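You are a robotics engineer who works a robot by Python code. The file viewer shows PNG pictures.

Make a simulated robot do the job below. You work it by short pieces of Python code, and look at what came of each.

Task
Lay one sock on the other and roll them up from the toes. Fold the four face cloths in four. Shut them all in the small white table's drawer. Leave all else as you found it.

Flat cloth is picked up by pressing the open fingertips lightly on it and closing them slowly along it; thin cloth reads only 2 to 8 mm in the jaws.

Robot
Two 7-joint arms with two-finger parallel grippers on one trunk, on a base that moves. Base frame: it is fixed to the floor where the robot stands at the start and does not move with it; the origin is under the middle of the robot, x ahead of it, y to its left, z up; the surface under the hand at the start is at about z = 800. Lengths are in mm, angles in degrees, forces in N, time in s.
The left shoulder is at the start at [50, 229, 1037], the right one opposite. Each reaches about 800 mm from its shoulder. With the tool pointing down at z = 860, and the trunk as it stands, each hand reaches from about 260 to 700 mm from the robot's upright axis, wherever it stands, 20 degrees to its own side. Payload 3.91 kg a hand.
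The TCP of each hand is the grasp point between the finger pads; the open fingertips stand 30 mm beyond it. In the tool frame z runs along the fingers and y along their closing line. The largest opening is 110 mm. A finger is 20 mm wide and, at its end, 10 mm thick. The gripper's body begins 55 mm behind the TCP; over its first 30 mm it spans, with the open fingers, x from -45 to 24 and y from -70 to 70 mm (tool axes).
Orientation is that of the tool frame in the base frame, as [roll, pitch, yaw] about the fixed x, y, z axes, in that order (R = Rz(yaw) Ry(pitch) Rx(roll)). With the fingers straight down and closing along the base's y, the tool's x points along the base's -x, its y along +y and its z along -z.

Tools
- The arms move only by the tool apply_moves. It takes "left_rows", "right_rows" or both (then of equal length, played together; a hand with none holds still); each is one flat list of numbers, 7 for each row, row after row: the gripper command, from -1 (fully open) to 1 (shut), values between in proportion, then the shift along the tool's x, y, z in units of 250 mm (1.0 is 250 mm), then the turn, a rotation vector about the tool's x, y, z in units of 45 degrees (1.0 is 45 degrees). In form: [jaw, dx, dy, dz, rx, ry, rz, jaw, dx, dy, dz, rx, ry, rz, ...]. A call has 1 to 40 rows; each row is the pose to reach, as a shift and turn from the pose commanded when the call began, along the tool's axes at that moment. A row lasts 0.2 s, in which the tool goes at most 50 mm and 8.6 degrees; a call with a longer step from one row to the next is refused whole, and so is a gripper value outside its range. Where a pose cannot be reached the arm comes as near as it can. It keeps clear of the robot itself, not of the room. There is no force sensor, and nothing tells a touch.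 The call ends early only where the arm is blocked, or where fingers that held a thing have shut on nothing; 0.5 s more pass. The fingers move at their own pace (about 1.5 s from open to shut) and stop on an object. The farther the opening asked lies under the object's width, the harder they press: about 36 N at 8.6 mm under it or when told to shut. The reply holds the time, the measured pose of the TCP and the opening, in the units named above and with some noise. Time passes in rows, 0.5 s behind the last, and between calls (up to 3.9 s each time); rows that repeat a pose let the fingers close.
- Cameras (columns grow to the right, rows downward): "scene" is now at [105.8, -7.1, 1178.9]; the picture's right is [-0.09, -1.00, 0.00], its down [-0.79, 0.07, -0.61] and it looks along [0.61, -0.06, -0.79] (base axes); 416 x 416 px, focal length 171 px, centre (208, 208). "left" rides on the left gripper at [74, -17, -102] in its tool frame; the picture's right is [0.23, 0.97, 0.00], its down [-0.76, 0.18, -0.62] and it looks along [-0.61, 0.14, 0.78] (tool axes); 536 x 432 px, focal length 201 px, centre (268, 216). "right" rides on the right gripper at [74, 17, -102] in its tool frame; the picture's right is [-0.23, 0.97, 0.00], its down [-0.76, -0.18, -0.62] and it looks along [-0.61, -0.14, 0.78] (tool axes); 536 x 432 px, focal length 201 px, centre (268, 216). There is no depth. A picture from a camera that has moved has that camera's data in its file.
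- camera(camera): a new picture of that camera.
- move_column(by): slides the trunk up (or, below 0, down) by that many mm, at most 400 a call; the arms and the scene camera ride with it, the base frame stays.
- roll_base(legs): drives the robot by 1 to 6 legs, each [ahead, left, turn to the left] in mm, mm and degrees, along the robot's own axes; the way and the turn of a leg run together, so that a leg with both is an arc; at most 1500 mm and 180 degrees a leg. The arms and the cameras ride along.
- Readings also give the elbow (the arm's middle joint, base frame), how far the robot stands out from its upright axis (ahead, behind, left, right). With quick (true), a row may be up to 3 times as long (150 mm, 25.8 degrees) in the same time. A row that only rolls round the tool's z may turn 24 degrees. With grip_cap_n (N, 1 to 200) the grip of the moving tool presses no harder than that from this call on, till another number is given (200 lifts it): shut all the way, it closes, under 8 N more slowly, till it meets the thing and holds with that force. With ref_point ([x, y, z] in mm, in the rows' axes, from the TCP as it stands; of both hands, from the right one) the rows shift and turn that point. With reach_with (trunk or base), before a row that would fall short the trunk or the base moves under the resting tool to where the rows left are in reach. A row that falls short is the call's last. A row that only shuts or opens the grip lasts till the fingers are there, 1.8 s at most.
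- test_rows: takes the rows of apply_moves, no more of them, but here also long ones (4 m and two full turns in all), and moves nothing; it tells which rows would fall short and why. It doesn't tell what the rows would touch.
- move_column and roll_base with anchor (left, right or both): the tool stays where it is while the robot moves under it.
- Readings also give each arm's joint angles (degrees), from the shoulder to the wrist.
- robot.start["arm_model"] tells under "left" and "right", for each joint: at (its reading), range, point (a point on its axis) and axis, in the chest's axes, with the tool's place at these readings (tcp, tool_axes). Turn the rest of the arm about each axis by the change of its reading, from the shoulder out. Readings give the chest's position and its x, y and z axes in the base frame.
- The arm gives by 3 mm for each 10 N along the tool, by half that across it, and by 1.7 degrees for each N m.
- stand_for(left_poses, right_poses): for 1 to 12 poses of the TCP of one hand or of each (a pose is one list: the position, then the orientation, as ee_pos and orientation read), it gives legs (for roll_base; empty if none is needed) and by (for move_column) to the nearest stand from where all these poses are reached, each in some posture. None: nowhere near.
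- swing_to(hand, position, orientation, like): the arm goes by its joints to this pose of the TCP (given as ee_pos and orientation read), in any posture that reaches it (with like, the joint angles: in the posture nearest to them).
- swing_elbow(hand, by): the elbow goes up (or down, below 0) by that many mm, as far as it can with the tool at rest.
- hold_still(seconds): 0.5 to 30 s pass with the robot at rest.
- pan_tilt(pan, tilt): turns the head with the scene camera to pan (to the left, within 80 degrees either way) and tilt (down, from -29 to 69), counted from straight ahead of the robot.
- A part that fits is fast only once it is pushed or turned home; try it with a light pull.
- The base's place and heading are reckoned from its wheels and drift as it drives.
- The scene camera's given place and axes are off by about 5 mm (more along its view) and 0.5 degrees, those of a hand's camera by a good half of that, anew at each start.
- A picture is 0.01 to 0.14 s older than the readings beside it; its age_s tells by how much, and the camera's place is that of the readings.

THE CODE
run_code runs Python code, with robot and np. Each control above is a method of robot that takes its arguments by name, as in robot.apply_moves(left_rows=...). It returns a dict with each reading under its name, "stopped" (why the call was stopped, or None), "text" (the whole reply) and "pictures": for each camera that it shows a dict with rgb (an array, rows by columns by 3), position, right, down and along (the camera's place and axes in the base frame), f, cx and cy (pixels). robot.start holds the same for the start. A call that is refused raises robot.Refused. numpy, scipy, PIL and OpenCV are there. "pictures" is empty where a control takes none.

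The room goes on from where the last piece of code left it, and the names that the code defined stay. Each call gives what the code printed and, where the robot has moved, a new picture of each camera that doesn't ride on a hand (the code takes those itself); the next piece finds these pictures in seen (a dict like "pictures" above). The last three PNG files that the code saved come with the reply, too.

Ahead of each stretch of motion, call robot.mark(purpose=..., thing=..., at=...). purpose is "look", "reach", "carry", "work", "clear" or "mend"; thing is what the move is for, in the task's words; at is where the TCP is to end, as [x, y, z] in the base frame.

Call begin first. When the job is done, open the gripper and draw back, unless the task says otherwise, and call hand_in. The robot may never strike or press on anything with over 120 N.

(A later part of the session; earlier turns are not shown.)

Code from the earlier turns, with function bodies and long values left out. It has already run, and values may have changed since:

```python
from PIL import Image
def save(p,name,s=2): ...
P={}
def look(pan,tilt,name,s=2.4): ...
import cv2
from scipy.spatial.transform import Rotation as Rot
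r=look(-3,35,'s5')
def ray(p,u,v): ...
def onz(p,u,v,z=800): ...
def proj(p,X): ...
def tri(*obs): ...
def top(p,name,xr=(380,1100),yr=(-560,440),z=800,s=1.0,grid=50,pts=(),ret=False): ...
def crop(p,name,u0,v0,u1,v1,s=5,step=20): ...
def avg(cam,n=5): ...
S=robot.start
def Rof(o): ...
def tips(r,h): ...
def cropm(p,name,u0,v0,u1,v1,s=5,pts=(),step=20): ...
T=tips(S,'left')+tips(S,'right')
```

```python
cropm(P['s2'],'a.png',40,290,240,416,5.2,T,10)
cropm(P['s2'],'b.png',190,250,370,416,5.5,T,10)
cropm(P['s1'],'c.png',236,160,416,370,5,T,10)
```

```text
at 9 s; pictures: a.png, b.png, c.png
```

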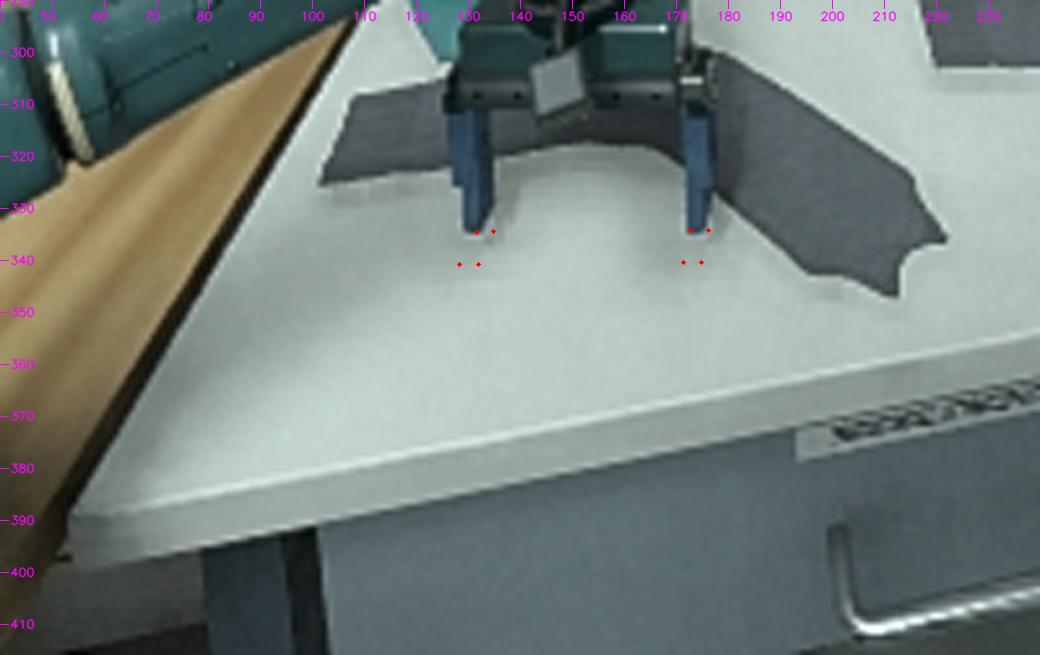

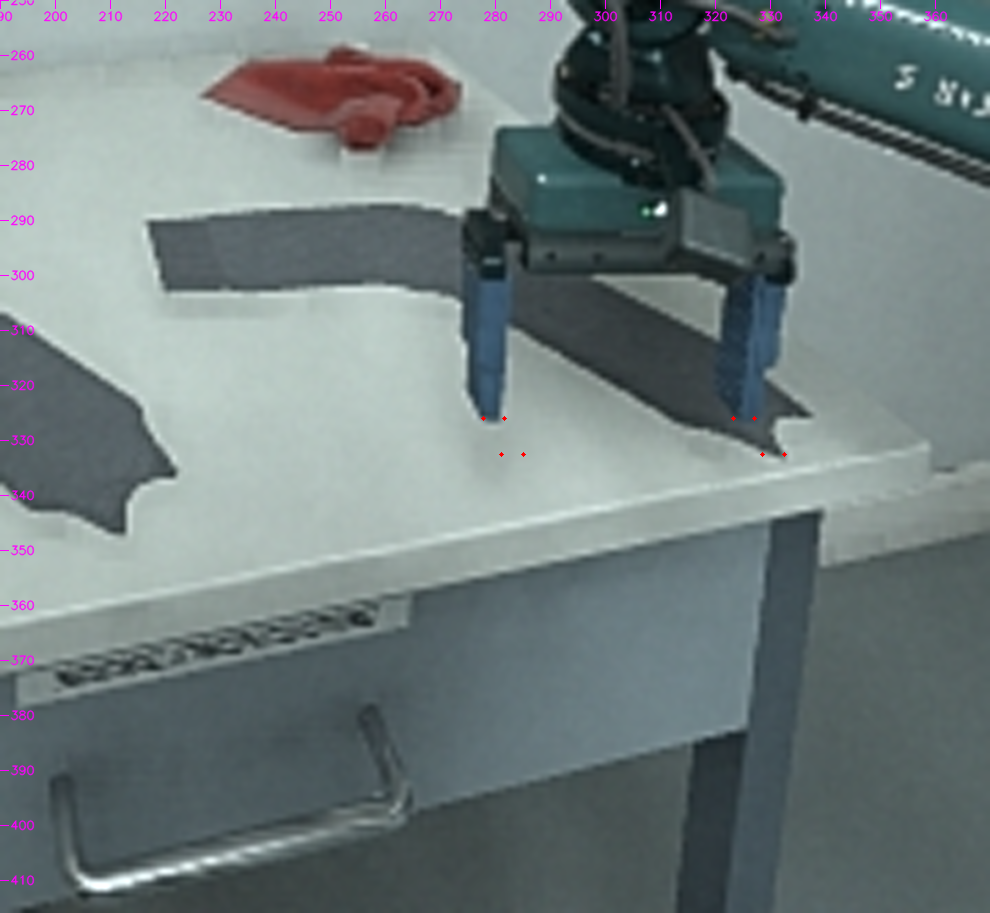

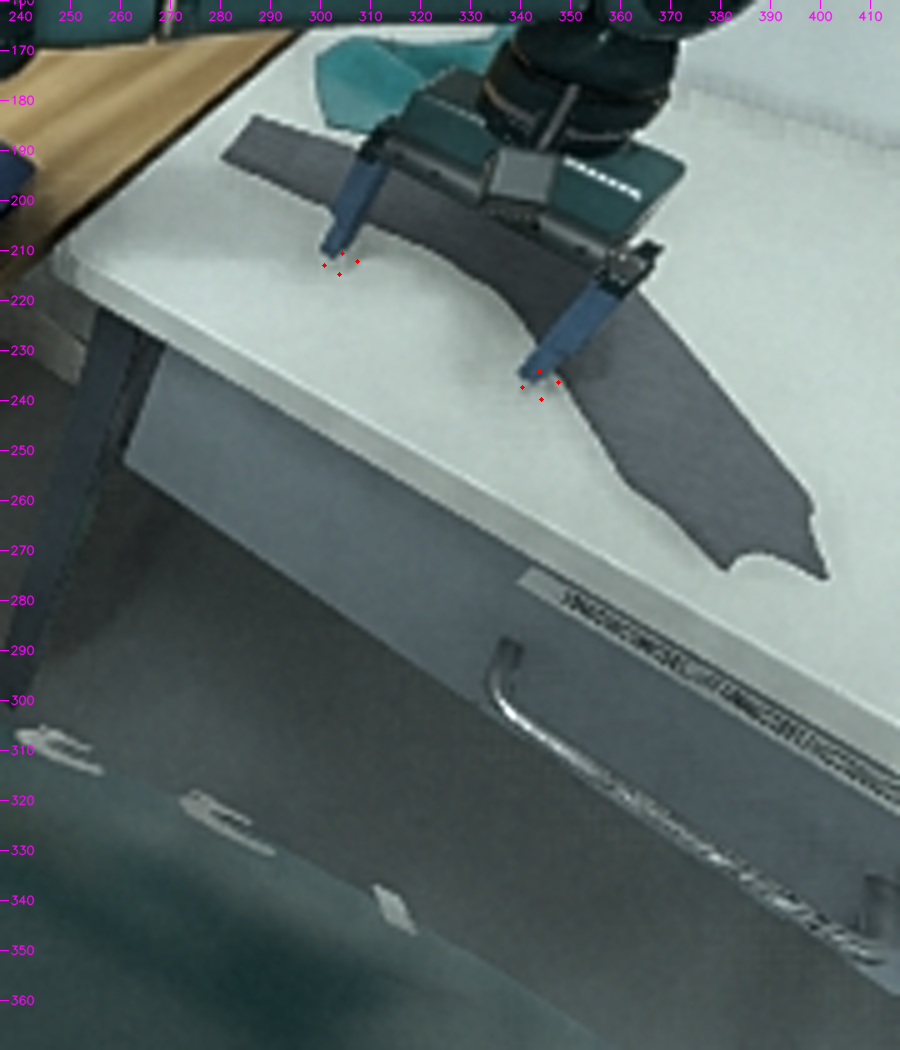

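```python
from scipy.optimize import least_squares
OBS=[]
def add(pn,cam,u0,v0,s,d):
    for k,(X,Y) in d.items(): OBS.append((P[pn],cam,k,u0+X/s,v0+Y/s))
add('s5','scene',70,160,7,dict(LL=(447,475),LR=(706,467),Acn=(253,441),Acf=(269,359),Atn=(936,517),Atf=(994,465),Bcf=(960,244),Bcn=(980,307),FL=(72,718),HL=(880,708)))
add('s5','scene',190,160,7,dict(RL=(487,397),Btn=(784,431),Btf=(823,395),FR=(930,422),HR=(335,650),red=(190,108)))
add('scene','scene',70,110,7,dict(LL=(388,414),LR=(654,398),Acn=(175,385),Acf=(176,302),Atn=(895,441),Atf=(952,392),Bcf=(912,155),Bcn=(933,228),FL=(48,661),HL=(851,636)))
add('scene','scene',180,100,7,dict(RL=(528,371),Btn=(833,411),Btf=(874,373),FR=(985,394),HR=(366,648),red=(213,72)))
add('s2','scene',40,290,5.2,dict(LL=(473,234),LR=(696,235),Acn=(318,185),Acf=(352,98),Atn=(898,297),Atf=(947,240),FL=(68,518),HL=(838,528)))
add('s2','scene',190,250,5.5,dict(RL=(489,421),RR=(747,418),Bcf=(147,221),Bcn=(164,291),Btn=(785,459),Btf=(813,415),FR=(930,447),HR=(368,710),red=(201,96)))
add('s1','scene',236,160,5,dict(LL=(327,256),LR=(526,381),Acn=(220,158),Acf=(254,115),Atn=(727,570),Atf=(828,579),HL=(511,645)))
add('L0','left',0,0,2,dict(Atn=(12,149),Acn=(846,485),lf1=(385,318),lf2=(385,364),lf3=(685,381),lf4=(664,418)))
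add('R0','right',100,0,2.4,dict(Atf=(904,325),FR=(52,537),HR=(579,255),HL=(902,108),rf1=(597,364),rf2=(597,427),rf3=(217,447),rf4=(242,497)))
def tp(h,x,y,z): return np.array(S[h+'_ee_pos'])+Rof(S[h+'_orientation'])@np.array([x,y,z])
def corr(p,c):
    q=dict(p);B=np.array([p['right'],p['down'],p['along']]).T
    q['position']=np.array(p['position'])+B@c[:3]
    B2=B@Rot.from_rotvec(np.radians(c[3:6])).as_matrix()
    q['right'],q['down'],q['along']=B2.T
    return q
free=['Acn','Acf','Atn','Atf','Bcf','Bcn','Btn','Btf','FL','FR','HL','HR','red']
flat=free[:10]
def known(w,zt):
    return dict(LL=tp('left',w,59,zt),LR=tp('left',w,-59,zt),RL=tp('right',w,59,zt),RR=tp('right',w,-59,zt),
      lf1=tp('left',w,-55,zt),lf2=tp('left',-w,-55,zt),lf3=tp('left',w,55,zt),lf4=tp('left',-w,55,zt),
      rf1=tp('right',w,55,zt),rf2=tp('right',-w,55,zt),rf3=tp('right',w,-55,zt),rf4=tp('right',-w,-55,zt))
X0=[onz(*[ (o[0],o[3],o[4]) for o in OBS if o[2]==k][0],800 if k[0]!='H' else 730) for k in free]
def res(x,usek=False,show=False):
    C=dict(scene=x[:6],left=x[6:12],right=x[12:18]);zt=x[18];w=x[19];tz=x[20];kk=dict(scene=x[21],left=x[22],right=x[22])
    dl=x[23:26];dr=x[26:29]
    pts=dict(zip(free,x[29:].reshape(-1,3)));K=known(w,tz)
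    for k in K: K[k]=K[k]+(dl if k[0] in'Ll' else dr)
    pts.update(K);out=[]
    for p,cam,k,u,v in OBS:
        q=corr(p,C[cam])
        if cam!='scene': q['position']=q['position']+(dl if cam=='left' else dr)
        uv=proj(q,pts[k]); c=np.array([p['cx'],p['cy']]); n=(uv-c)/p['f']
        uv=c+(uv-c)*(1+kk[cam]*(n@n))
        e=(uv-[u,v]);out+=list(e/(.5 if cam=='scene' else 1))
        if show and np.abs(e).max()>.9: print(cam,k,e)
    out+=list(x[:6]/[5,5,8,.5,.5,.5])+list(x[6:12]/[3,3,5,.3,.3,.3])+list(x[12:18]/[3,3,5,.3,.3,.3])
    out+=[(w-9.5)/1,(tz-30)/1,x[21]/(.05 if usek else 1e-5),x[22]/(.05 if usek else 1e-5)]+list(x[23:29]/2)
    for k in flat: out.append((pts[k][2]-zt-(2 if k[0] in'AB' else 0))/1.5)
    return np.array(out)
x0=np.concatenate([np.zeros(18),[800,9.5,30,0,0],np.zeros(6),np.ravel(X0)])
np.set_printoptions(precision=2)
for usek in(False,True):
    s=least_squares(res,x0,args=(usek,));x=s.x;print('cost',s.cost);res(x,usek,True)
    print(x[:6],x[6:12],x[12:18],x[18:21],x[21]*100,x[22]*100,x[23:29]);print(dict(zip(free,x[29:].reshape(-1,3).round().tolist())))
    if not usek: xa=x
```

```text
cost 24.752063043378246
left Acn [-0.15  1.07]
[ 2.46  7.25 -4.55 -0.4   0.06 -0.15] [-0.64 -0.52  0.19 -0.09 -0.07  0.28] [-0.44 -0.37  7.5  -0.09  0.04  0.29] [799.1    9.34  29.61] 1.2790918079268455e-06 -1.4471149638238758e-07 [-1.75 -3.87  0.78  0.85  3.4  -0.43]
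{'Acn': [595.0, 329.0, 802.0], 'Acf': [668.0, 351.0, 801.0], 'Atn': [527.0, -16.0, 801.0], 'Atf': [560.0, -45.0, 801.0], 'Bcf': [776.0, -40.0, 801.0], 'Bcn': [700.0, -47.0, 801.0], 'Btn': [570.0, -375.0, 801.0], 'Btf': [599.0, -411.0, 801.0], 'FL': [430.0, 332.0, 799.0], 'FR': [580.0, -462.0, 799.0], 'HL': [502.0, 15.0, 690.0], 'HR': [531.0, -143.0, 691.0], 'red': [956.0, -101.0, 809.0]}
cost 24.682659542762867
left Acn [-0.15  1.05]
[ 2.27  6.92 -4.83 -0.43  0.07 -0.15] [-0.66 -0.54  0.29 -0.09 -0.07  0.29] [-0.46 -0.37  7.57 -0.09  0.04  0.29] [799.28   9.34  29.61] 0.08992091723720891 -0.16623648656423576 [-1.74 -3.75  0.76  0.88  3.42 -0.45]
{'Acn': [595.0, 329.0, 802.0], 'Acf': [668.0, 351.0, 801.0], 'Atn': [527.0, -16.0, 801.0], 'Atf': [560.0, -45.0, 801.0], 'Bcf': [776.0, -40.0, 801.0], 'Bcn': [700.0, -47.0, 801.0], 'Btn': [570.0, -375.0, 801.0], 'Btf': [599.0, -411.0, 801.0], 'FL': [430.0, 332.0, 799.0], 'FR': [579.0, -461.0, 799.0], 'HL': [502.0, 15.0, 690.0], 'HR': [531.0, -143.0, 691.0], 'red': [955.0, -101.0, 809.0]}
at 9 s; pictures: none, as the robot has not moved
```

```python
CAL=dict(scene=xa[:6].copy(),left=xa[6:12].copy(),right=xa[12:18].copy())
np.set_printoptions(precision=1)
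def shot(cam,n=4): return corr(avg(cam,n),CAL[cam])
TA=np.radians(10.7); TO=np.array([505,-65,0.])
def Rz(a): a=np.radians(a);return np.array([[np.cos(a),-np.sin(a),0],[np.sin(a),np.cos(a),0],[0,0,1]])
TR=Rz(10.7)
def t2b(q): return TO+np.asarray(q,float)@TR.T
def b2t(q): return (np.asarray(q,float)-TO)@TR
def pT(p):
    q=dict(p);q['position']=b2t(p['position'])
    for k in('right','down','along'): q[k]=np.array(p[k])@TR
    return q
c5=pT(corr(P['s5'],CAL['scene']));c2=pT(corr(P['s2'],CAL['scene']));c0=pT(corr(P['scene'],CAL['scene']))
top(c5,'a.png',(-80,620),(-480,520),800,1.05)
top(c2,'b.png',(-80,620),(-480,520),800,1.05)
crop(c5,'c.png',70,25,290,115,5,10)
for k,q in zip(free,xa[29:].reshape(-1,3)): print(k,b2t(q))
print('robot',b2t([0,0,0]), b2t(S['left_ee_pos']),b2t(S['right_ee_pos']))
```

```text
Acn [161.5 370.8 801.9]
Acf [237.5 378.9 801. ]
Atn [ 30.8  43.9 800.6]
Atf [ 57.9   9.2 801.2]
Bcf [271.1 -25.5 801.1]
Bcn [195.2 -18.9 801.1]
Btn [   6.4 -316.9  801.1]
Btf [  27.8 -357.5  801.1]
FL [ -0.2 403.7 798.9]
FR [  -0.3 -403.5  798.8]
HL [ 11.9  78.7 689.7]
HR [ 11.1 -81.7 690.9]
red [ 436.9 -118.8  809.1]
robot [-484.2  157.6    0. ] [ 93.2 209.  846.6] [ -19.1 -184.2  908.3]
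at 9 s; pictures: a.png, b.png, c.png
```

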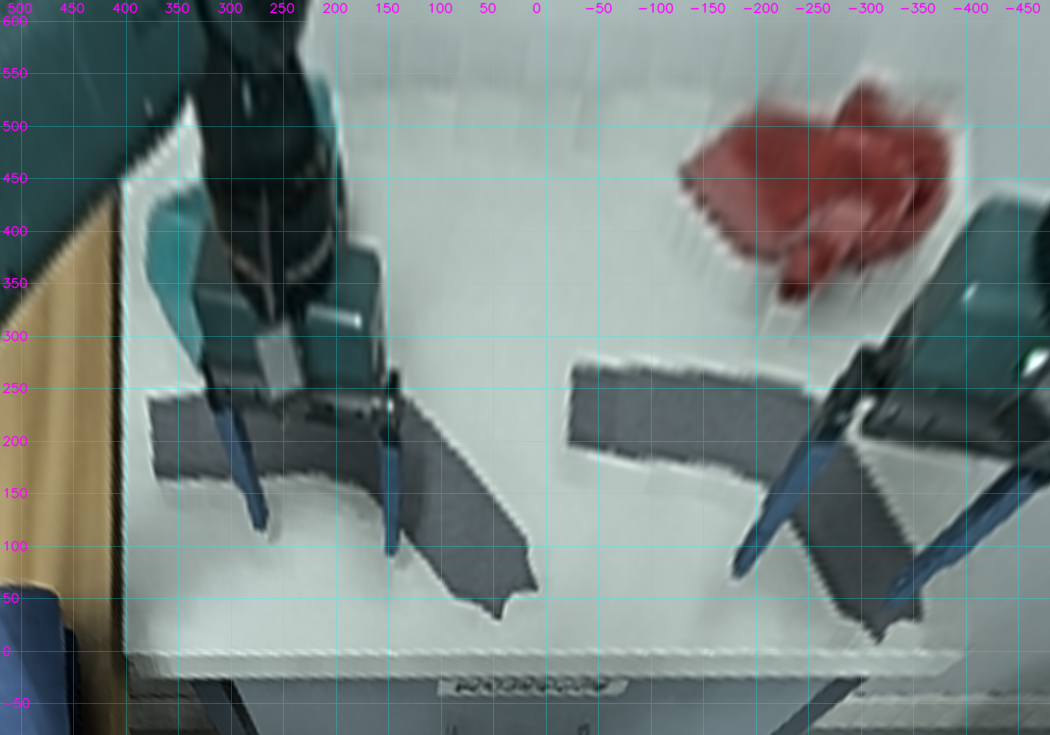

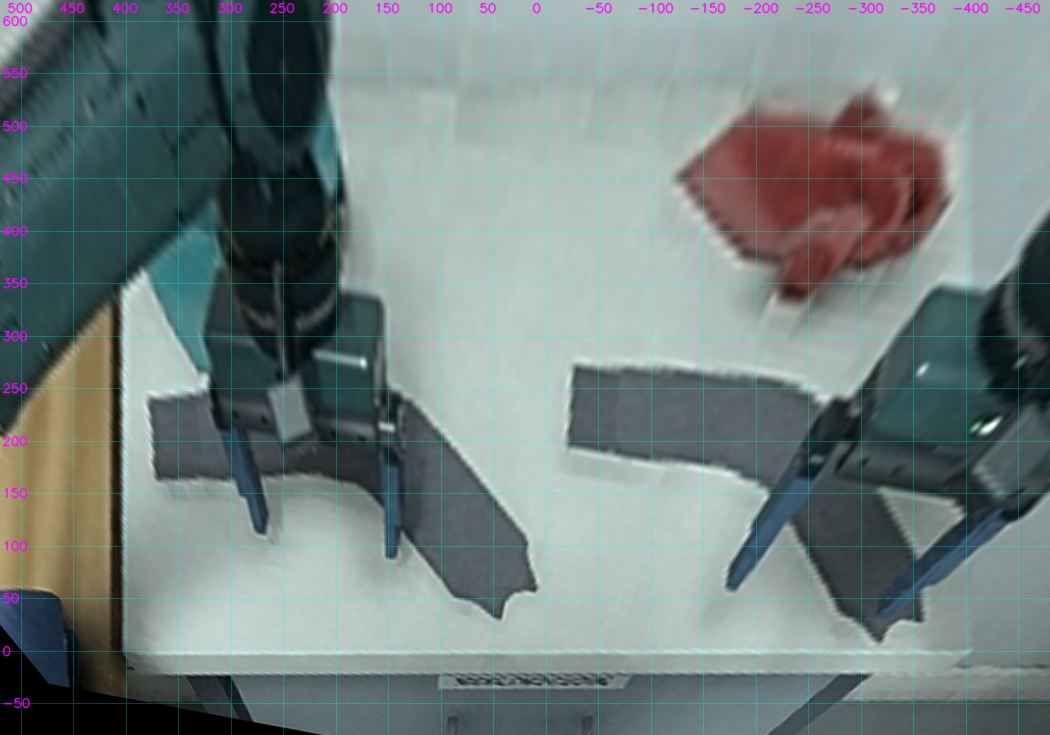

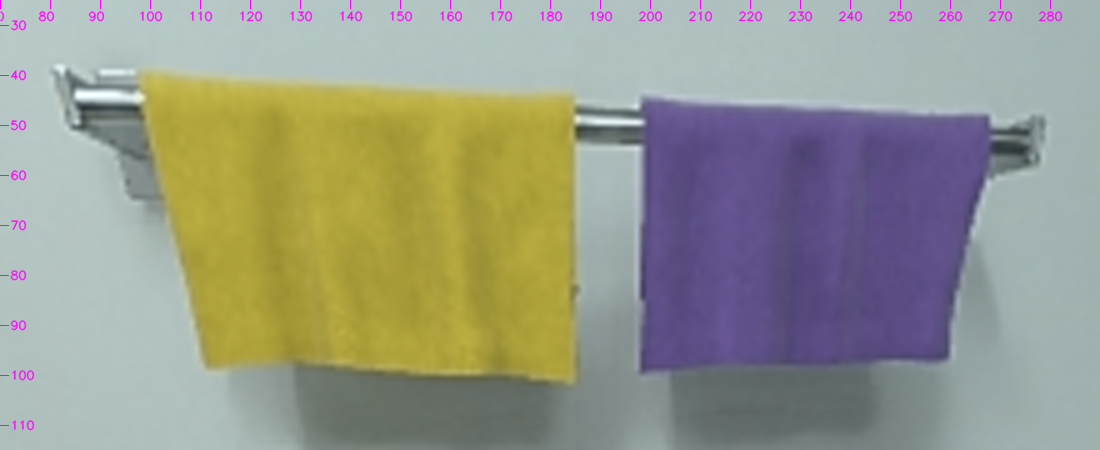

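```python
c1=pT(corr(P['s1'],CAL['scene']))
crop(c2,'a.png',115,150,290,215,6,10)
crop(c1,'b.png',356,0,416,80,8,10)
AM=robot.start['arm_model']
def fk(h,q,full=False):
    m=AM[h];R=np.eye(3);t=np.zeros(3);pts=[];axs=[]
    for a0,p,a,qq in zip(m['at'],m['point'],m['axis'],q):
        p=np.array(p);a=np.array(a);a=a/np.linalg.norm(a)
        pts.append(R@p+t);axs.append(R@a)
        Rj=Rot.from_rotvec(a*np.radians(qq-a0)).as_matrix()
        t=R@(p-Rj@p)+t;R=R@Rj
    T0=Rot.from_matrix(np.array(m['tool_axes']).T).as_matrix()
    if full: return R@np.array(m['tcp'])+t,R@T0,np.array(pts),np.array(axs)
    return R@np.array(m['tcp'])+t,R@T0
print(fk('left',S['left_joint angles']),Rof(S['left_orientation']))
for h in('left','right'):
    print(h,fk(h,[0,0,0,0,0,0,0],True))
print(robot.stand_for(left_poses=[[*t2b([200,360,830]),180,0,-169.3]],right_poses=[[*t2b([30,-330,830]),180,0,-169.3],[*t2b([430,-130,830]),180,0,-169.3]]))
```

```text
(array([ 558.1,  157.8, -189.6]), array([[-1., -0.,  0.],
       [-0.,  1., -0.],
       [-0., -0., -1.]])) [[-1. -0.  0.]
 [-0.  1. -0.]
 [-0. -0. -1.]]
left (array([  50.1,  228.9, -800. ]), array([[-1.,  0.,  0.],
       [ 0.,  1., -0.],
       [-0., -0., -1.]]), array([[  50. ,  164.6,    0. ],
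       [  50. ,  229. ,    0. ],
       [  50. ,  229. ,  -93. ],
       [  70. ,  228.9, -310. ],
       [  50.1,  228.9, -406.1],
       [  50.1,  228.9, -610. ],
       [  50.1,  228.9, -665. ]]), array([[ 0., -1.,  0.],
       [ 1.,  0., -0.],
       [-0.,  0.,  1.],
       [ 0., -1.,  0.],
       [-0.,  0.,  1.],
       [ 0., -1.,  0.],
       [-0.,  0.,  1.]]))
right (array([  49.9, -229. , -800.1]), array([[-1.,  0.,  0.],
       [ 0.,  1., -0.],
       [-0., -0., -1.]]), array([[  50. , -164.6,    0. ],
       [  50. , -229. ,    0. ],
       [  50. , -229. ,  -93. ],
       [  69.9, -229. , -310. ],
       [  49.9, -229. , -406.1],
       [  49.9, -228.9, -610.1],
       [  50. , -228.9, -665.1]]), array([[ 0., -1.,  0.],
       [-1.,  0.,  0.],
       [-0., -0., -1.],
       [-0., -1.,  0.],
       [-0., -0., -1.],
       [-0., -1.,  0.],
       [ 0., -0., -1.]]))
{'stopped': None, 'text': 'legs: [[300.0, 0.0, 0.0], [0.0, 0.0, 15.0]]\nby: -100.0', 'legs': [[300.0, 0.0, 0.0], [0.0, 0.0, 15.0]], 'by': -100.0, 'pictures': {}}
at 9 s; pictures: scene, a.png, b.png
```

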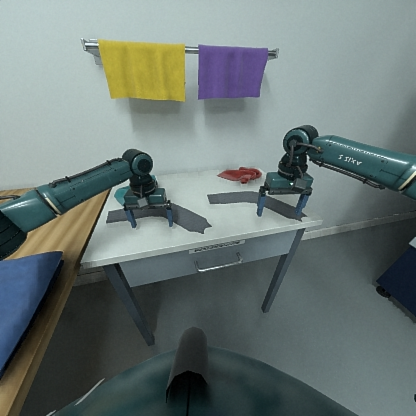

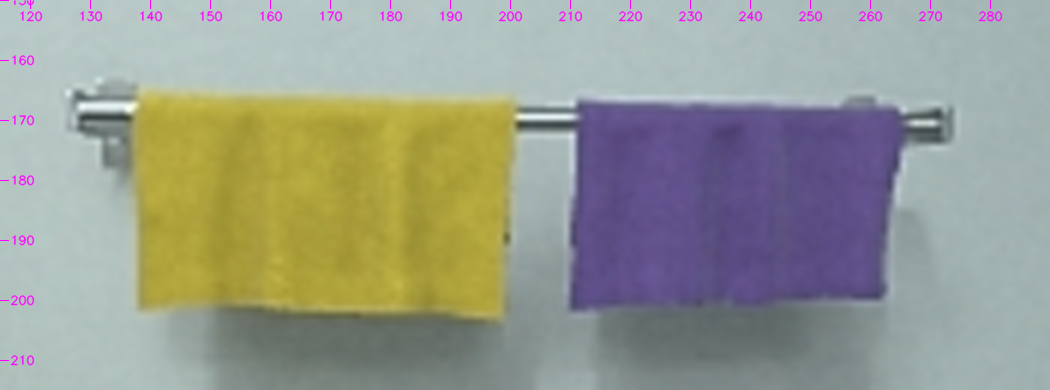

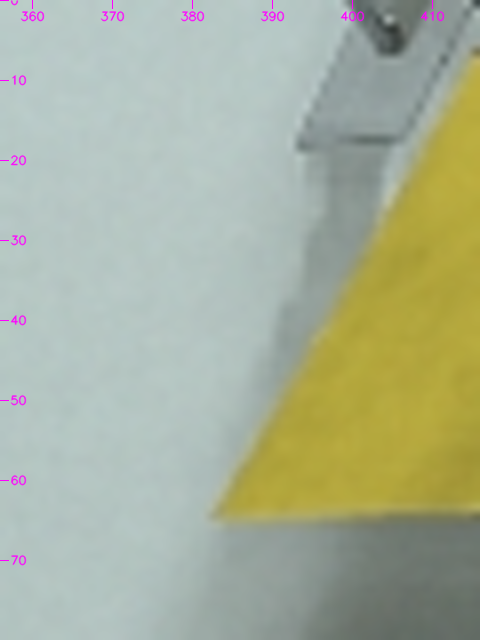

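```python
Y,e=tri((c5,111,98.6),(c2,138.2,201.6),(c1,382.4,64.8));print(Y,e)
def onu(p,u,v,U):
    o,d=ray(p,u,v); return o+d*(U-o[0])/d[0]
for nm,(u,v) in dict(ybl=(111,98.6),ybr=(185,101.6),ytl=(98,39),ytr=(184.6,44),pbl=(198,99.4),pbr=(259.6,96.8),ptl=(198.5,44.6),ptr=(268,48.2),yback=(185.5,83)).items():
    print(nm,onu(c5,u,v,Y[0]))
print(tri((c5,95.5,64.5),(c2,132,177.5),(c1,393,18.5)))
print(onz(c5,154,345,0),onz(c5,266,311,0))
for nm,(u,v) in dict(dbl=(131,286.5),dbr=(288.5,253),dtl=(119,263)).items(): print(nm,onu(c5,u,v,11))
print(onu(c5,200.5,270.5,-30),onu(c5,241,261.5,-30))
cR=pT(corr(P['R0'],CAL['right']))
print(tri((c5,199.5,270.3),(c2,205.5,411),(cR,483,2)),tri((c5,241.3,261.5),(c2,263,398.5),(cR,338.5,71)))
```

```text
[ 404.3  292.  1164. ] [0.7, 1.1, 0.6]
ybl [ 404.3  292.7 1163.9]
ybr [ 404.3   30.8 1151.6]
ytl [ 404.3  283.2 1316.4]
ytr [ 404.3   19.8 1315.2]
pbl [ 404.3  -20.7 1158.3]
pbr [ 404.3 -284.  1164.9]
ptl [ 404.3  -27.4 1315.5]
ptr [ 404.3 -288.7 1315.4]
yback [ 404.3   24.6 1210. ]
(array([ 543.2,  341.9, 1267.1]), [1.4, 1.8, 1.3])
[ 27.5 344.3   0. ] [  40.3 -367.1    0. ]
dbl [ 11.  314.  623.2]
dbr [  11.  -319.2  623.1]
dtl [ 11.  316.4 756.3]
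[-30.   70.1 691.4] [-30.  -76.7 693.9]
(array([-29.6,  73.7, 692.4]), [0.5, 0.6, 0.2]) (array([-30.6, -78.8, 690. ]), [2.5, 1.7, 1.8])
at 9 s; pictures: none, as the robot has not moved
```

```python
LIM=np.array(AM['left']['range'])
def rx(a): c,s=np.cos(a),np.sin(a);return np.array([[1,0,0],[0,c,-s],[0,s,c]])
def ry(a): c,s=np.cos(a),np.sin(a);return np.array([[c,0,s],[0,1,0],[-s,0,c]])
def rz(a): c,s=np.cos(a),np.sin(a);return np.array([[c,-s,0],[s,c,0],[0,0,1]])
def unit(v): v=np.asarray(v,float);return v/np.linalg.norm(v)
MY=np.diag([1,-1,1.]);T0=np.diag([-1,1,-1.])
def ik_all(h,p,R,psis=np.arange(-30,181,10)):
    # p,R in chest frame; returns list of (psi,q,elbow)
    if h=='right': p=MY@p;R=MY@R@MY
    w=p-190*R[:,2]-np.array([50,229,0]);d=np.linalg.norm(w)
    a=np.hypot(20,310);b=np.hypot(20,300);c=(d*d-a*a-b*b)/(2*a*b)
    if abs(c)>1: return []
    q4=np.arccos(c)+np.arctan2(20,310)+np.arctan2(20,300)
    e0=np.array([20,0,-310.]);w0=e0+ry(-q4)@np.array([-20,0,-300.])
    n=w/d;dn=unit(np.array([0,0,-1.])-n*(-n[2]));sd=np.cross(n,dn)
    n0=w0/d;f0=unit(e0-n0*(e0@n0));B0=np.array([n0,f0,np.cross(n0,f0)]).T
    out=[]
    for ps in psis:
        f=dn*np.cos(np.radians(ps))+sd*np.sin(np.radians(ps))
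        R3=np.array([n,f,np.cross(n,f)]).T@B0.T
        e=Rot.from_matrix(R3).as_euler('YXZ')
        for q1,q2,q3 in ((-e[0],e[1],e[2]),(-(e[0]+np.pi),np.pi-e[1],e[2]+np.pi)):
            Rw=(R3@ry(-q4)).T@R@T0.T
            g=Rot.from_matrix(Rw).as_euler('ZYZ')
            for q5,q6,q7 in ((g[0],-g[1],g[2]),(g[0]+np.pi,g[1],g[2]+np.pi)):
                q=(np.degrees([q1,q2,q3,q4,q5,q6,q7])+180)%360-180
                el=R3@e0+[50,229,0]
                out.append((ps,q,MY@el if h=='right' else el))
    return out
def margin(q): return np.minimum(q-LIM[:,0],LIM[:,1]-q).min()
import warnings;warnings.filterwarnings('ignore')
def ori(az=0,tilt=0,spin=0):
    # fingers point down, tilted by `tilt` toward azimuth az; spin = yaw of the hand before tilting (0: camera toward -x, closing along y)
    ax=np.array([np.sin(np.radians(az)),-np.cos(np.radians(az)),0])
    return Rot.from_rotvec(ax*np.radians(tilt)).as_matrix()@Rz(spin)@T0
def best(h,p,R,base=(-330,0,1037),sg=0,psis=np.arange(20,131,10)):
    L=[(margin(q),ps,q,e) for ps,q,e in ik_all(h,np.array(p,float)-base,R,psis) if sg==0 or np.sign(q[5])==sg]
    if not L: return None
    return max(L,key=lambda t:t[0])
print(ori(0,30,0)[:,2])
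for h in('left','right'):
    L=ik_all(h,np.array(S[h+'_ee_pos'])-S['chest position'],Rof(S[h+'_orientation']))
    print(min(L,key=lambda t:np.abs(t[1]-S[h+'_joint angles']).sum()))
def rep(h,p,R,base,sg=0):
    b=best(h,p,R,base,sg)
    return 'none' if b is None else '%4.0f psi%d %s'%(b[0],b[1],np.round(b[2]).astype(int))
for zc in(1037,1137,1237):
    print('chest',zc)
    for (u,v,az) in((45,25,37),(130,90,37),(200,170,75),(200,300,90),(200,360,90)):
        for tl in(50,-50):
            p=np.array([u,v,820.]);R=ori(az,tl,az-90);p=p-20*R[:,2]
            print((u,v,tl),'L',rep('left',p,R,(-330,30,zc),-1),' R',rep('right',p,R,(-330,30,zc)))
```

```text
[ 0.5  0.  -0.9]
(np.int64(80), array([ 83.4,  27.7, -78.8,  73.7,  82.1, -95.9,  45.3]), array([332.2, 355.6, -28.9]))
(np.int64(90), array([  97.8,   44.4,  -90.4,   85.6,  -84.9,   95.5, -138.6]), array([ 283.3, -431.7,   31.8]))
chest 1037
(45, 25, 50) L   10 psi120 [ 106  -13 -115  107   76 -104   66]  R    4 psi20 [ 14  13 -42 140  10 -91 106]
(45, 25, -50) L   30 psi90 [ 82  24 -93  84 134 -80  -1]  R    3 psi130 [  99  -15 -128   54  -39  112  -69]
(130, 90, 50) L   21 psi130 [ 112   -2 -125  107   71  -90   56]  R   26 psi30 [ 32   9 -49 118  15 -83 114]
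(130, 90, -50) L   22 psi100 [  87   21 -102   60  142  -93  -19]  R none
(200, 170, 50) L   16 psi130 [ 105   -1 -128   75   86  -99   54]  R   36 psi90 [ 82  13 -94  80  95 -34  75]
(200, 170, -50) L   35 psi80 [ 73  39 -76  66 126 -80   6]  R none
(200, 300, 50) L   14 psi130 [ 106   15 -133   77   86  -99   56]  R    6 psi80 [ 79 -17 -86  36 116 -49  37]
(200, 300, -50) L   35 psi80 [ 67  55 -68  68 126 -80   6]  R none
(200, 360, 50) L   13 psi120 [ 102   27 -125   81   75 -102   51]  R none
(200, 360, -50) L   28 psi90 [ 76  57 -83  58 136 -84  -5]  R none
chest 1137
(45, 25, 50) L    9 psi110 [  87  -14 -122   99   61 -105   67]  R   15 psi20 [  2  20 -44 129   4 -68 106]
(45, 25, -50) L   36 psi90 [ 72  21 -96  75 128 -77 -10]  R    5 psi120 [  82  -17 -126   42  127 -110  108]
(130, 90, 50) L   19 psi120 [  93   -3 -128   99   57  -93   59]  R   35 psi30 [ 24  13 -53 109   8 -65 114]
(130, 90, -50) L   25 psi100 [  76   16 -103   48  137  -90  -28]  R none
(200, 170, 50) L   17 psi120 [  88   -2 -125   66   73  -98   56]  R   34 psi80 [ 67  11 -90  71  89 -31  65]
(200, 170, -50) L   38 psi80 [ 64  34 -75  56 123 -77  -5]  R none
(200, 300, 50) L   17 psi120 [  88   15 -125   68   73  -98   57]  R none
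(200, 300, -50) L   38 psi80 [ 56  48 -65  59 123 -77  -5]  R none
(200, 360, 50) L   20 psi120 [  89   23 -125   72   69  -95   55]  R none
(200, 360, -50) L   31 psi90 [ 63  49 -77  46 133 -82 -15]  R none
chest 1237
(45, 25, 50) L    9 psi100 [  69  -14 -127   85   45 -103   63]  R   30 psi20 [ -3  21 -46 114  -1 -48 108]
(45, 25, -50) L   37 psi90 [ 62  14 -99  59 126 -75 -22]  R none
(130, 90, 50) L   19 psi100 [  70    1 -122   84   35  -96   51]  R   40 psi40 [ 25  17 -65  95   3 -47 127]
(130, 90, -50) L none  R none
(200, 170, 50) L   19 psi100 [  67   -4 -113   47   51  -96   50]  R   27 psi80 [ 59   4 -93  53 106 -25  40]
(200, 170, -50) L   31 psi60 [ 52  20 -54  33 104 -83 -19]  R none
(200, 300, 50) L   21 psi110 [  71   10 -117   50   60  -94   54]  R none
(200, 300, -50) L   34 psi70 [ 48  35 -53  36 113 -80 -19]  R none
(200, 360, 50) L   24 psi110 [  71   19 -115   55   56  -91   51]  R none
(200, 360, -50) L none  R none
at 9 s; pictures: none, as the robot has not moved
```

```python
ST={}
def upd(r):
    for k,v in r.items():
        if k not in('text','pictures'): ST[k]=v
    return r
upd(r)
def cur(h): return b2t(ST[h+'_ee_pos']),TR.T@Rof(ST[h+'_orientation'])
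def baseT():
    x,y,hd=ST['robot x, y, heading'];return b2t([x,y,0])[:2],hd-np.degrees(np.arctan2(TR[1,0],TR[0,0]))
def status():
    for h in('left','right'):
        p,R=cur(h);print(h,p,'z',R[:,2].round(2).tolist(),'w',ST[h+'_width'],'q',np.round(ST[h+'_joint angles']).astype(int),'elb',b2t(ST[h+'_elbow']).round())
    print('t',ST['t'],'base',baseT(),'chest',ST['chest position'][2],'stopped',ST['stopped'])
def drive(u,v,hd=0,**kw):
    (bu,bv),h0=baseT();th=hd-h0
    d=Rz(-(h0+th/2))@np.array([u-bu,v-bv,0])/np.sinc(np.radians(th)/2/np.pi)
    r=upd(robot.roll_base(legs=[[float(d[0]),float(d[1]),float(th)]],**kw));return r
def mark(purpose,thing,at): robot.mark(purpose=purpose,thing=thing,at=[float(x) for x in t2b(at)])
mark('reach','socks',[240,257,937])
upd(robot.move_column(by=90))
r=drive(-320,30);print(r['text']);status()
upd(robot.pan_tilt(pan=0,tilt=45))
p=pT(shot('scene'));P['a1']=p;save(p,'a.png',2.4);top(p,'b.png',(-80,560),(-480,480),800,1.1)
```

```text
t: 13.0
left_ee_pos: [709.9, 164.0, 936.1]
left_orientation: [-179.8, 0.1, -168.7]
left_width: 110.0
left_joint angles: [82.4, 27.4, -76.7, 73.6, 80.8, -97.2, 45.2]
left_elbow: [451.0, 314.2, 1091.0]
right_ee_pos: [750.2, -242.6, 998.1]
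right_orientation: [-179.9, 0.0, -169.1]
right_width: 110.0
right_joint angles: [96.4, 44.3, -87.9, 85.5, -86.0, 96.9, -138.5]
right_elbow: [553.0, -466.1, 1151.0]
trunk travel left (down, up): [-344.0, 159.0]
robot x, y, heading: [191.3, -98.5, 10.7]
stands out: [600.0, 300.0, 420.0, 490.0]
chest position: [192.2, -96.9, 1123.9]
chest axes: [[0.9818, 0.19, -0.0003], [-0.19, 0.9818, 0.0], [0.0003, 0.0, 1.0]]
head pan, tilt: [-3.1, 35.1]
left [243.9 187.  936.1] z [0.0, -0.0, -1.0] w 110.0 q [ 82  27 -77  74  81 -97  45] elb [  17.  383. 1091.]
right [ 208.  -220.   998.1] z [0.0, -0.0, -1.0] w 110.0 q [  96   44  -88   86  -86   97 -138] elb [ -27. -403. 1151.]
t 13.0 base (array([-314.5,   25.3]), np.float64(0.0)) chest 1123.9 stopped None
at 14 s; pictures: scene, a.png, b.png
```

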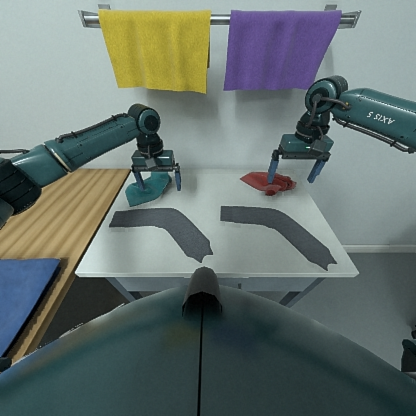

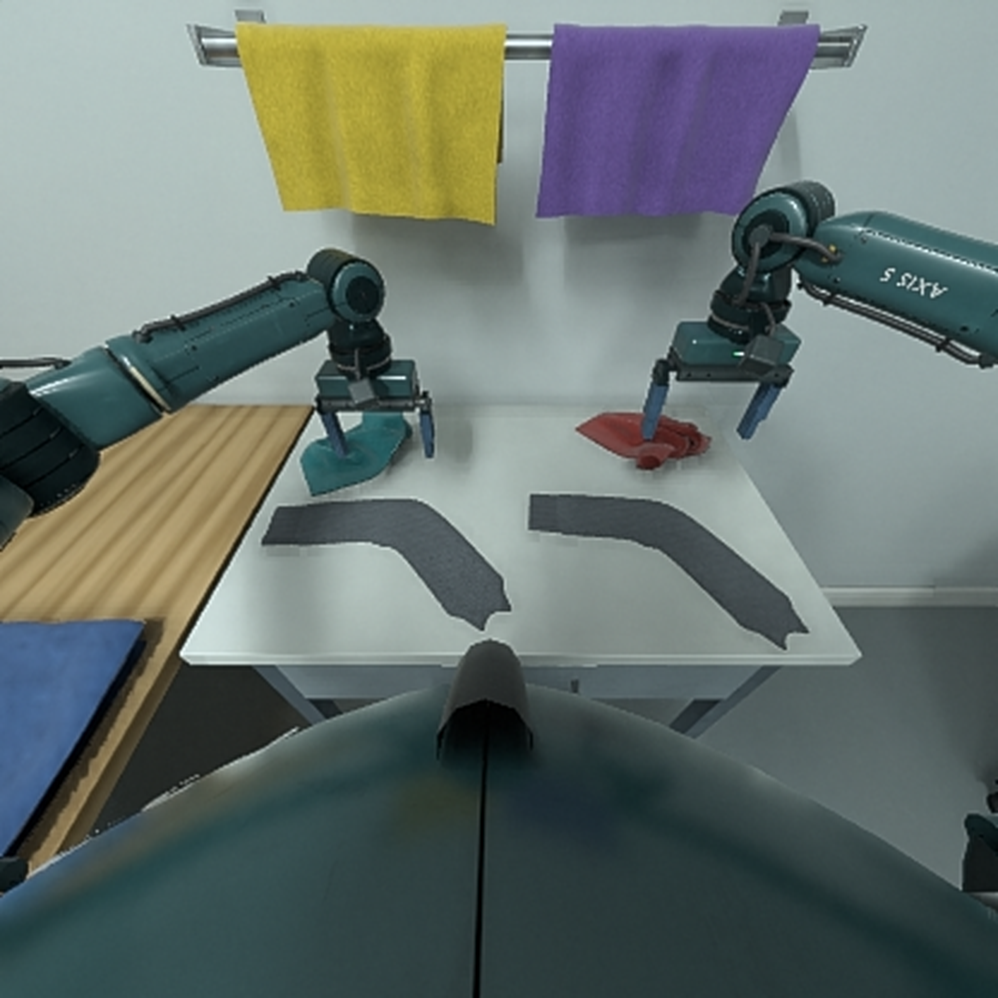

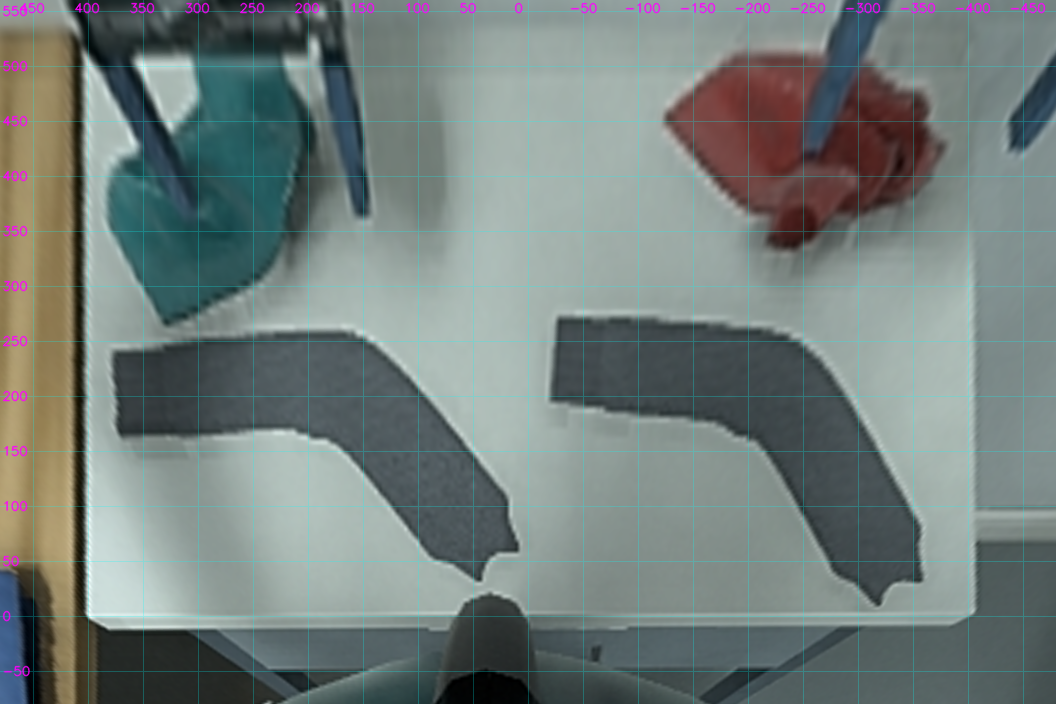

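```python
from scipy.interpolate import PchipInterpolator
from scipy.spatial.transform import Slerp
H=('left','right')
CMD={h:None for h in H}; JAW={h:110. for h in H}
def cmd(h):
    p,R=cur(h)
    if CMD[h] is not None and np.linalg.norm(CMD[h][0]-p)<15: return CMD[h]
    return p,R
def ang(A,B): return np.degrees(np.linalg.norm(Rot.from_matrix(A.T@B).as_rotvec()))
def plan(L=None,R=None,v=40,wv=7.5,jv=14,ease=True,n=None):
    W={h:w for h,w in zip(H,(L,R)) if w is not None}
    K={}
    for h,ws in W.items():
        p,Rm=cmd(h);k=[(p,Rm,JAW[h])]
        for w in ws:
            w=list(w)+[None]*(3-len(w))
            k.append(tuple(k[-1][i] if w[i] is None else (np.array(w[i],float) if i<2 else float(w[i])) for i in range(3)))
        K[h]=k
    m=len(next(iter(K.values())));assert all(len(k)==m for k in K.values())
    vs=v if np.ndim(v) else [v]*(m-1)
    d=[max(max(np.linalg.norm(k[i+1][0]-k[i][0])/vs[i],ang(k[i][1],k[i+1][1])/wv,abs(k[i+1][2]-k[i][2])/jv,1e-2) for k in K.values()) for i in range(m-1)]
    s=np.concatenate([[0],np.cumsum(d)]);N=n or max(1,int(np.ceil(s[-1]+(1 if ease else 0))))
    while True:
        sp=np.ones(N)
        if ease and N>=3: sp[0]=sp[-1]=.5
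        tt=np.minimum(np.cumsum(sp)/sp.sum()*s[-1],s[-1]);out={};ok=True
        for h,k in K.items():
            ps=PchipInterpolator(s,np.array([a[0] for a in k]))(tt)
            Rs=Slerp(s,Rot.from_matrix([a[1] for a in k]))(tt).as_matrix()
            js=np.interp(tt,s,[a[2] for a in k])
            out[h]=list(zip(ps,Rs,js));pr=k[0]
            for a in out[h]:
                if np.linalg.norm(a[0]-pr[0])>48.5 or ang(a[1],pr[1])>8.3: ok=False
                pr=a
        if ok: return out
        N+=1
def mkrows(h,seq,start=None):
    p0,R0=start or cmd(h);rows=[];pj=JAW[h]
    for p,Rm,j in seq:
        if j<12: j=0 if (j<pj or pj==0) else 12
        pj=j
        rows+=[float(np.clip(1-2*j/110,-1,1))]+list(R0.T@(p-p0)/250)+list(np.degrees(Rot.from_matrix(R0.T@Rm).as_rotvec())/45)
    return [float(x) for x in rows]
def test(pl):
    n=len(next(iter(pl.values())));idx=np.unique(np.linspace(0,n-1,min(n,40)).round().astype(int))
    r=robot.test_rows(**{h+'_rows':mkrows(h,[s[i] for i in idx]) for h,s in pl.items()});print(n,'rows:',r['text']);return r
def run(pl,quiet=False,**kw):
    n=len(next(iter(pl.values())))
    for i in range(0,n,40):
        part={h:s[i:i+40] for h,s in pl.items()}
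        r=upd(robot.apply_moves(**{h+'_rows':mkrows(h,s) for h,s in part.items()},**kw))
        for h,s in part.items():
            CMD[h]=(s[-1][0],s[-1][1]);JAW[h]=s[-1][2] if s[-1][2]>=12 else 0
        bad=r['stopped'] or any(np.linalg.norm(cur(h)[0]-CMD[h][0])>12 for h in part)
        if bad:
            print('STOP',r['text']);
            for h in part: CMD[h]=None
            raise RuntimeError('move ended early')
    if not quiet:
        for h in pl: p,Rm=cur(h);print(h,p,'err',p-CMD[h][0],'%.1fdeg'%ang(Rm,CMD[h][1]),'w',ST[h+'_width'],'q',np.round(ST[h+'_joint angles']).astype(int))
    return r
def go(L=None,R=None,kw={},quiet=False,**k): return run(plan(L,R,**k),quiet,**kw)
def cat(*pls): return {h:sum([p[h] for p in pls],[]) for h in pls[0]}
def hold(pl,n): return {h:s+[s[-1]]*n for h,s in pl.items()}
def V(*a): return np.array(a,float)
ZT=799.
gC=V(231,-62,0);gT=V(62,-315,0)
RC=ori(0,0,-4);RT=ori(0,0,-61)
pl=plan([(gC+[0,0,875],RC,50)],[(gT+[0,0,875],RT,50)])
test(pl)
mark('reach','sock',gC+[0,0,875])
r=run(pl);print(r['text'],r['pictures'].keys())
for h in H:
    P[h+'1']=pT(shot(h))
save(P['left1'],'a.png',1.6);top(P['left1'],'b.png',(0,320),(-230,200),801,2.2);top(P['right1'],'c.png',(-60,260),(-480,-50),801,2.2)
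```

```text
10 rows: every row is in reach
left [230.8 -62.2 874.7] err [-0.2 -0.2 -0.3] 0.4deg w 50.4 q [ 80 -15 -80  36  74 -90  47]
right [  61.6 -315.2  874.7] err [-0.4 -0.2 -0.3] 0.3deg w 49.6 q [ 82  77 -93 118 -97  82 -77]
t: 16.4
left_ee_pos: [743.3, -83.3, 874.7]
left_orientation: [179.9, -0.3, -173.1]
left_width: 50.4
left_joint angles: [79.7, -15.2, -80.3, 36.3, 74.3, -89.5, 46.7]
left_elbow: [501.9, 93.9, 1074.2]
right_ee_pos: [624.1, -363.3, 874.7]
right_orientation: [179.8, 0.1, 129.9]
right_width: 49.6
right_joint angles: [82.2, 77.0, -92.8, 118.3, -96.7, 81.5, -77.0]
right_elbow: [428.8, -588.0, 1110.1]
left joints allow a turn about the tool's z of: [220.0, -120.0]
right joints allow a turn about the tool's z of: [250.0, -90.0]
trunk travel left (down, up): [-344.0, 159.0]
robot x, y, heading: [192.8, -98.9, 11.1]
stands out: [590.0, 300.0, 300.0, 590.0]
chest position: [192.5, -97.4, 1123.6]
chest axes: [[0.9817, 0.1903, 0.0001], [-0.1903, 0.9817, 0.0002], [0.0, -0.0002, 1.0]]
head pan, tilt: [-0.1, 45.0] dict_keys([])
at 16 s; pictures: scene, a.png, b.png, c.png
```

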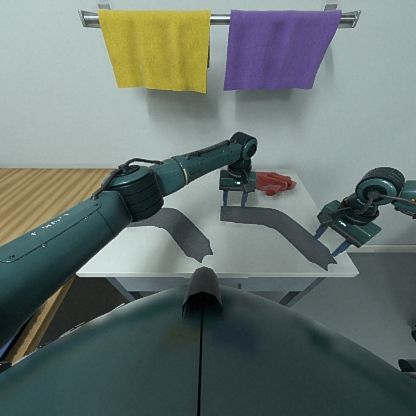

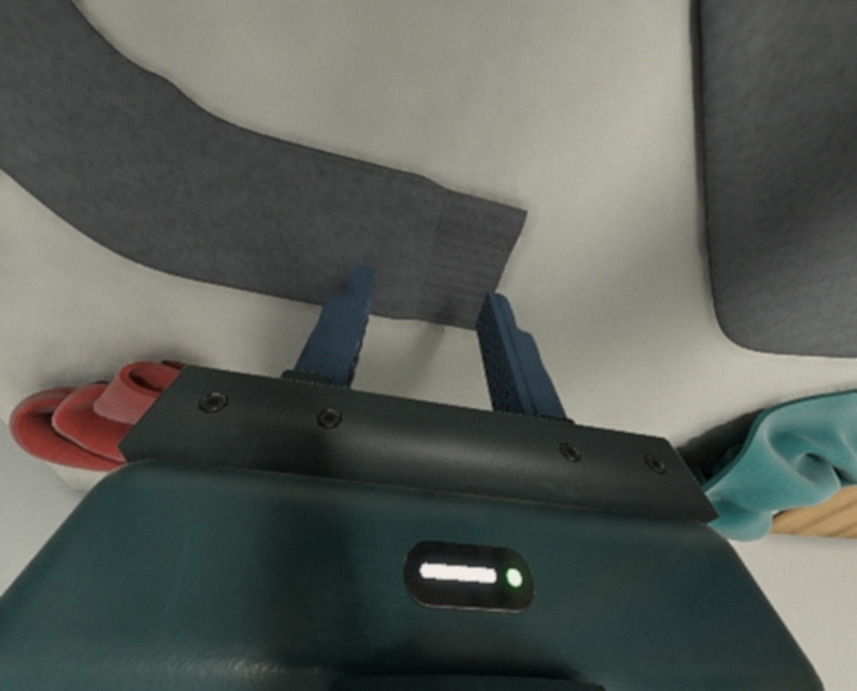

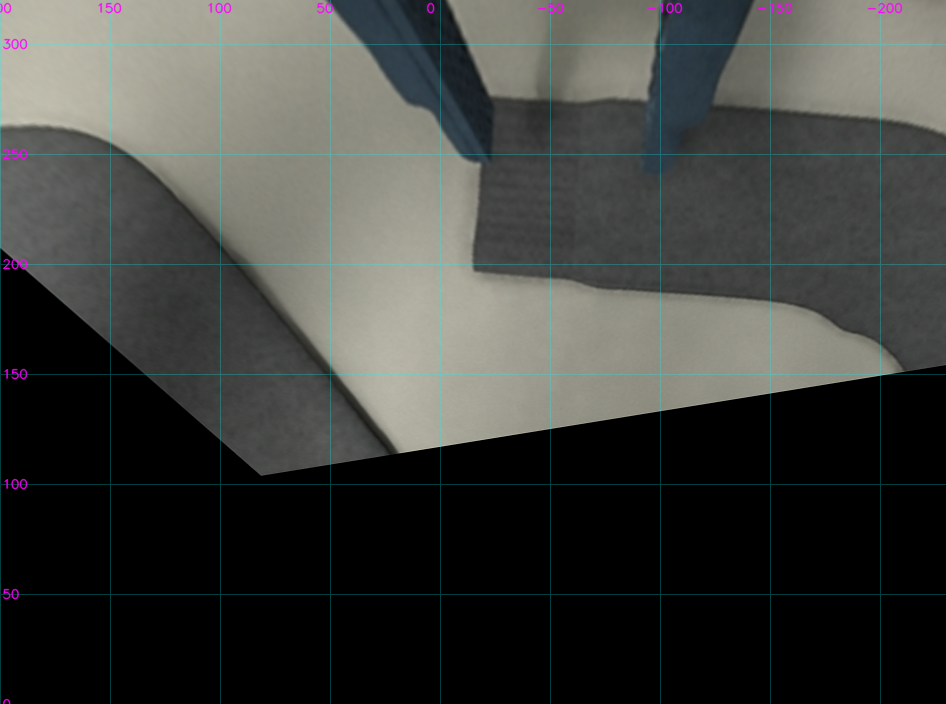

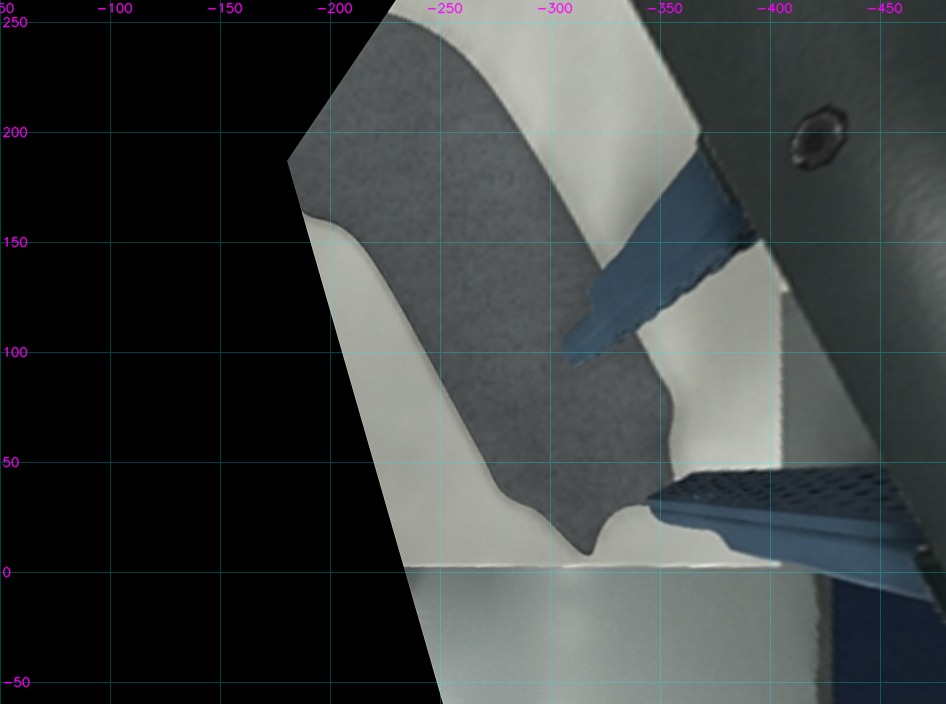

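```python
gC=V(233,-56,0);gT=V(62,-311,0)
r=go([(gC+[0,0,840],),(gC+[0,0,829],)],[(gT+[0,0,840],),(gT+[0,0,829],)],v=[25,8])
def hands(s=1.5,which=H):
    ims=[]
    for h in which:
        P[h]=pT(shot(h,3));ims.append(cv2.resize(P[h]['rgb'][:330],None,fx=s,fy=s,interpolation=cv2.INTER_CUBIC))
    Image.fromarray(np.concatenate(ims,0)).save('h.png')
hands(1.7)
```

```text
left [233.  -56.1 832.2] err [ 0.  -0.1  3.2] 0.1deg w 50.4 q [ 76 -16 -81  32  72 -85  44]
right [  62.4 -311.   833.4] err [ 0.4 -0.   4.4] 0.5deg w 49.6 q [  77   75  -95  116 -101   76  -76]
at 18 s; pictures: scene, h.png
```

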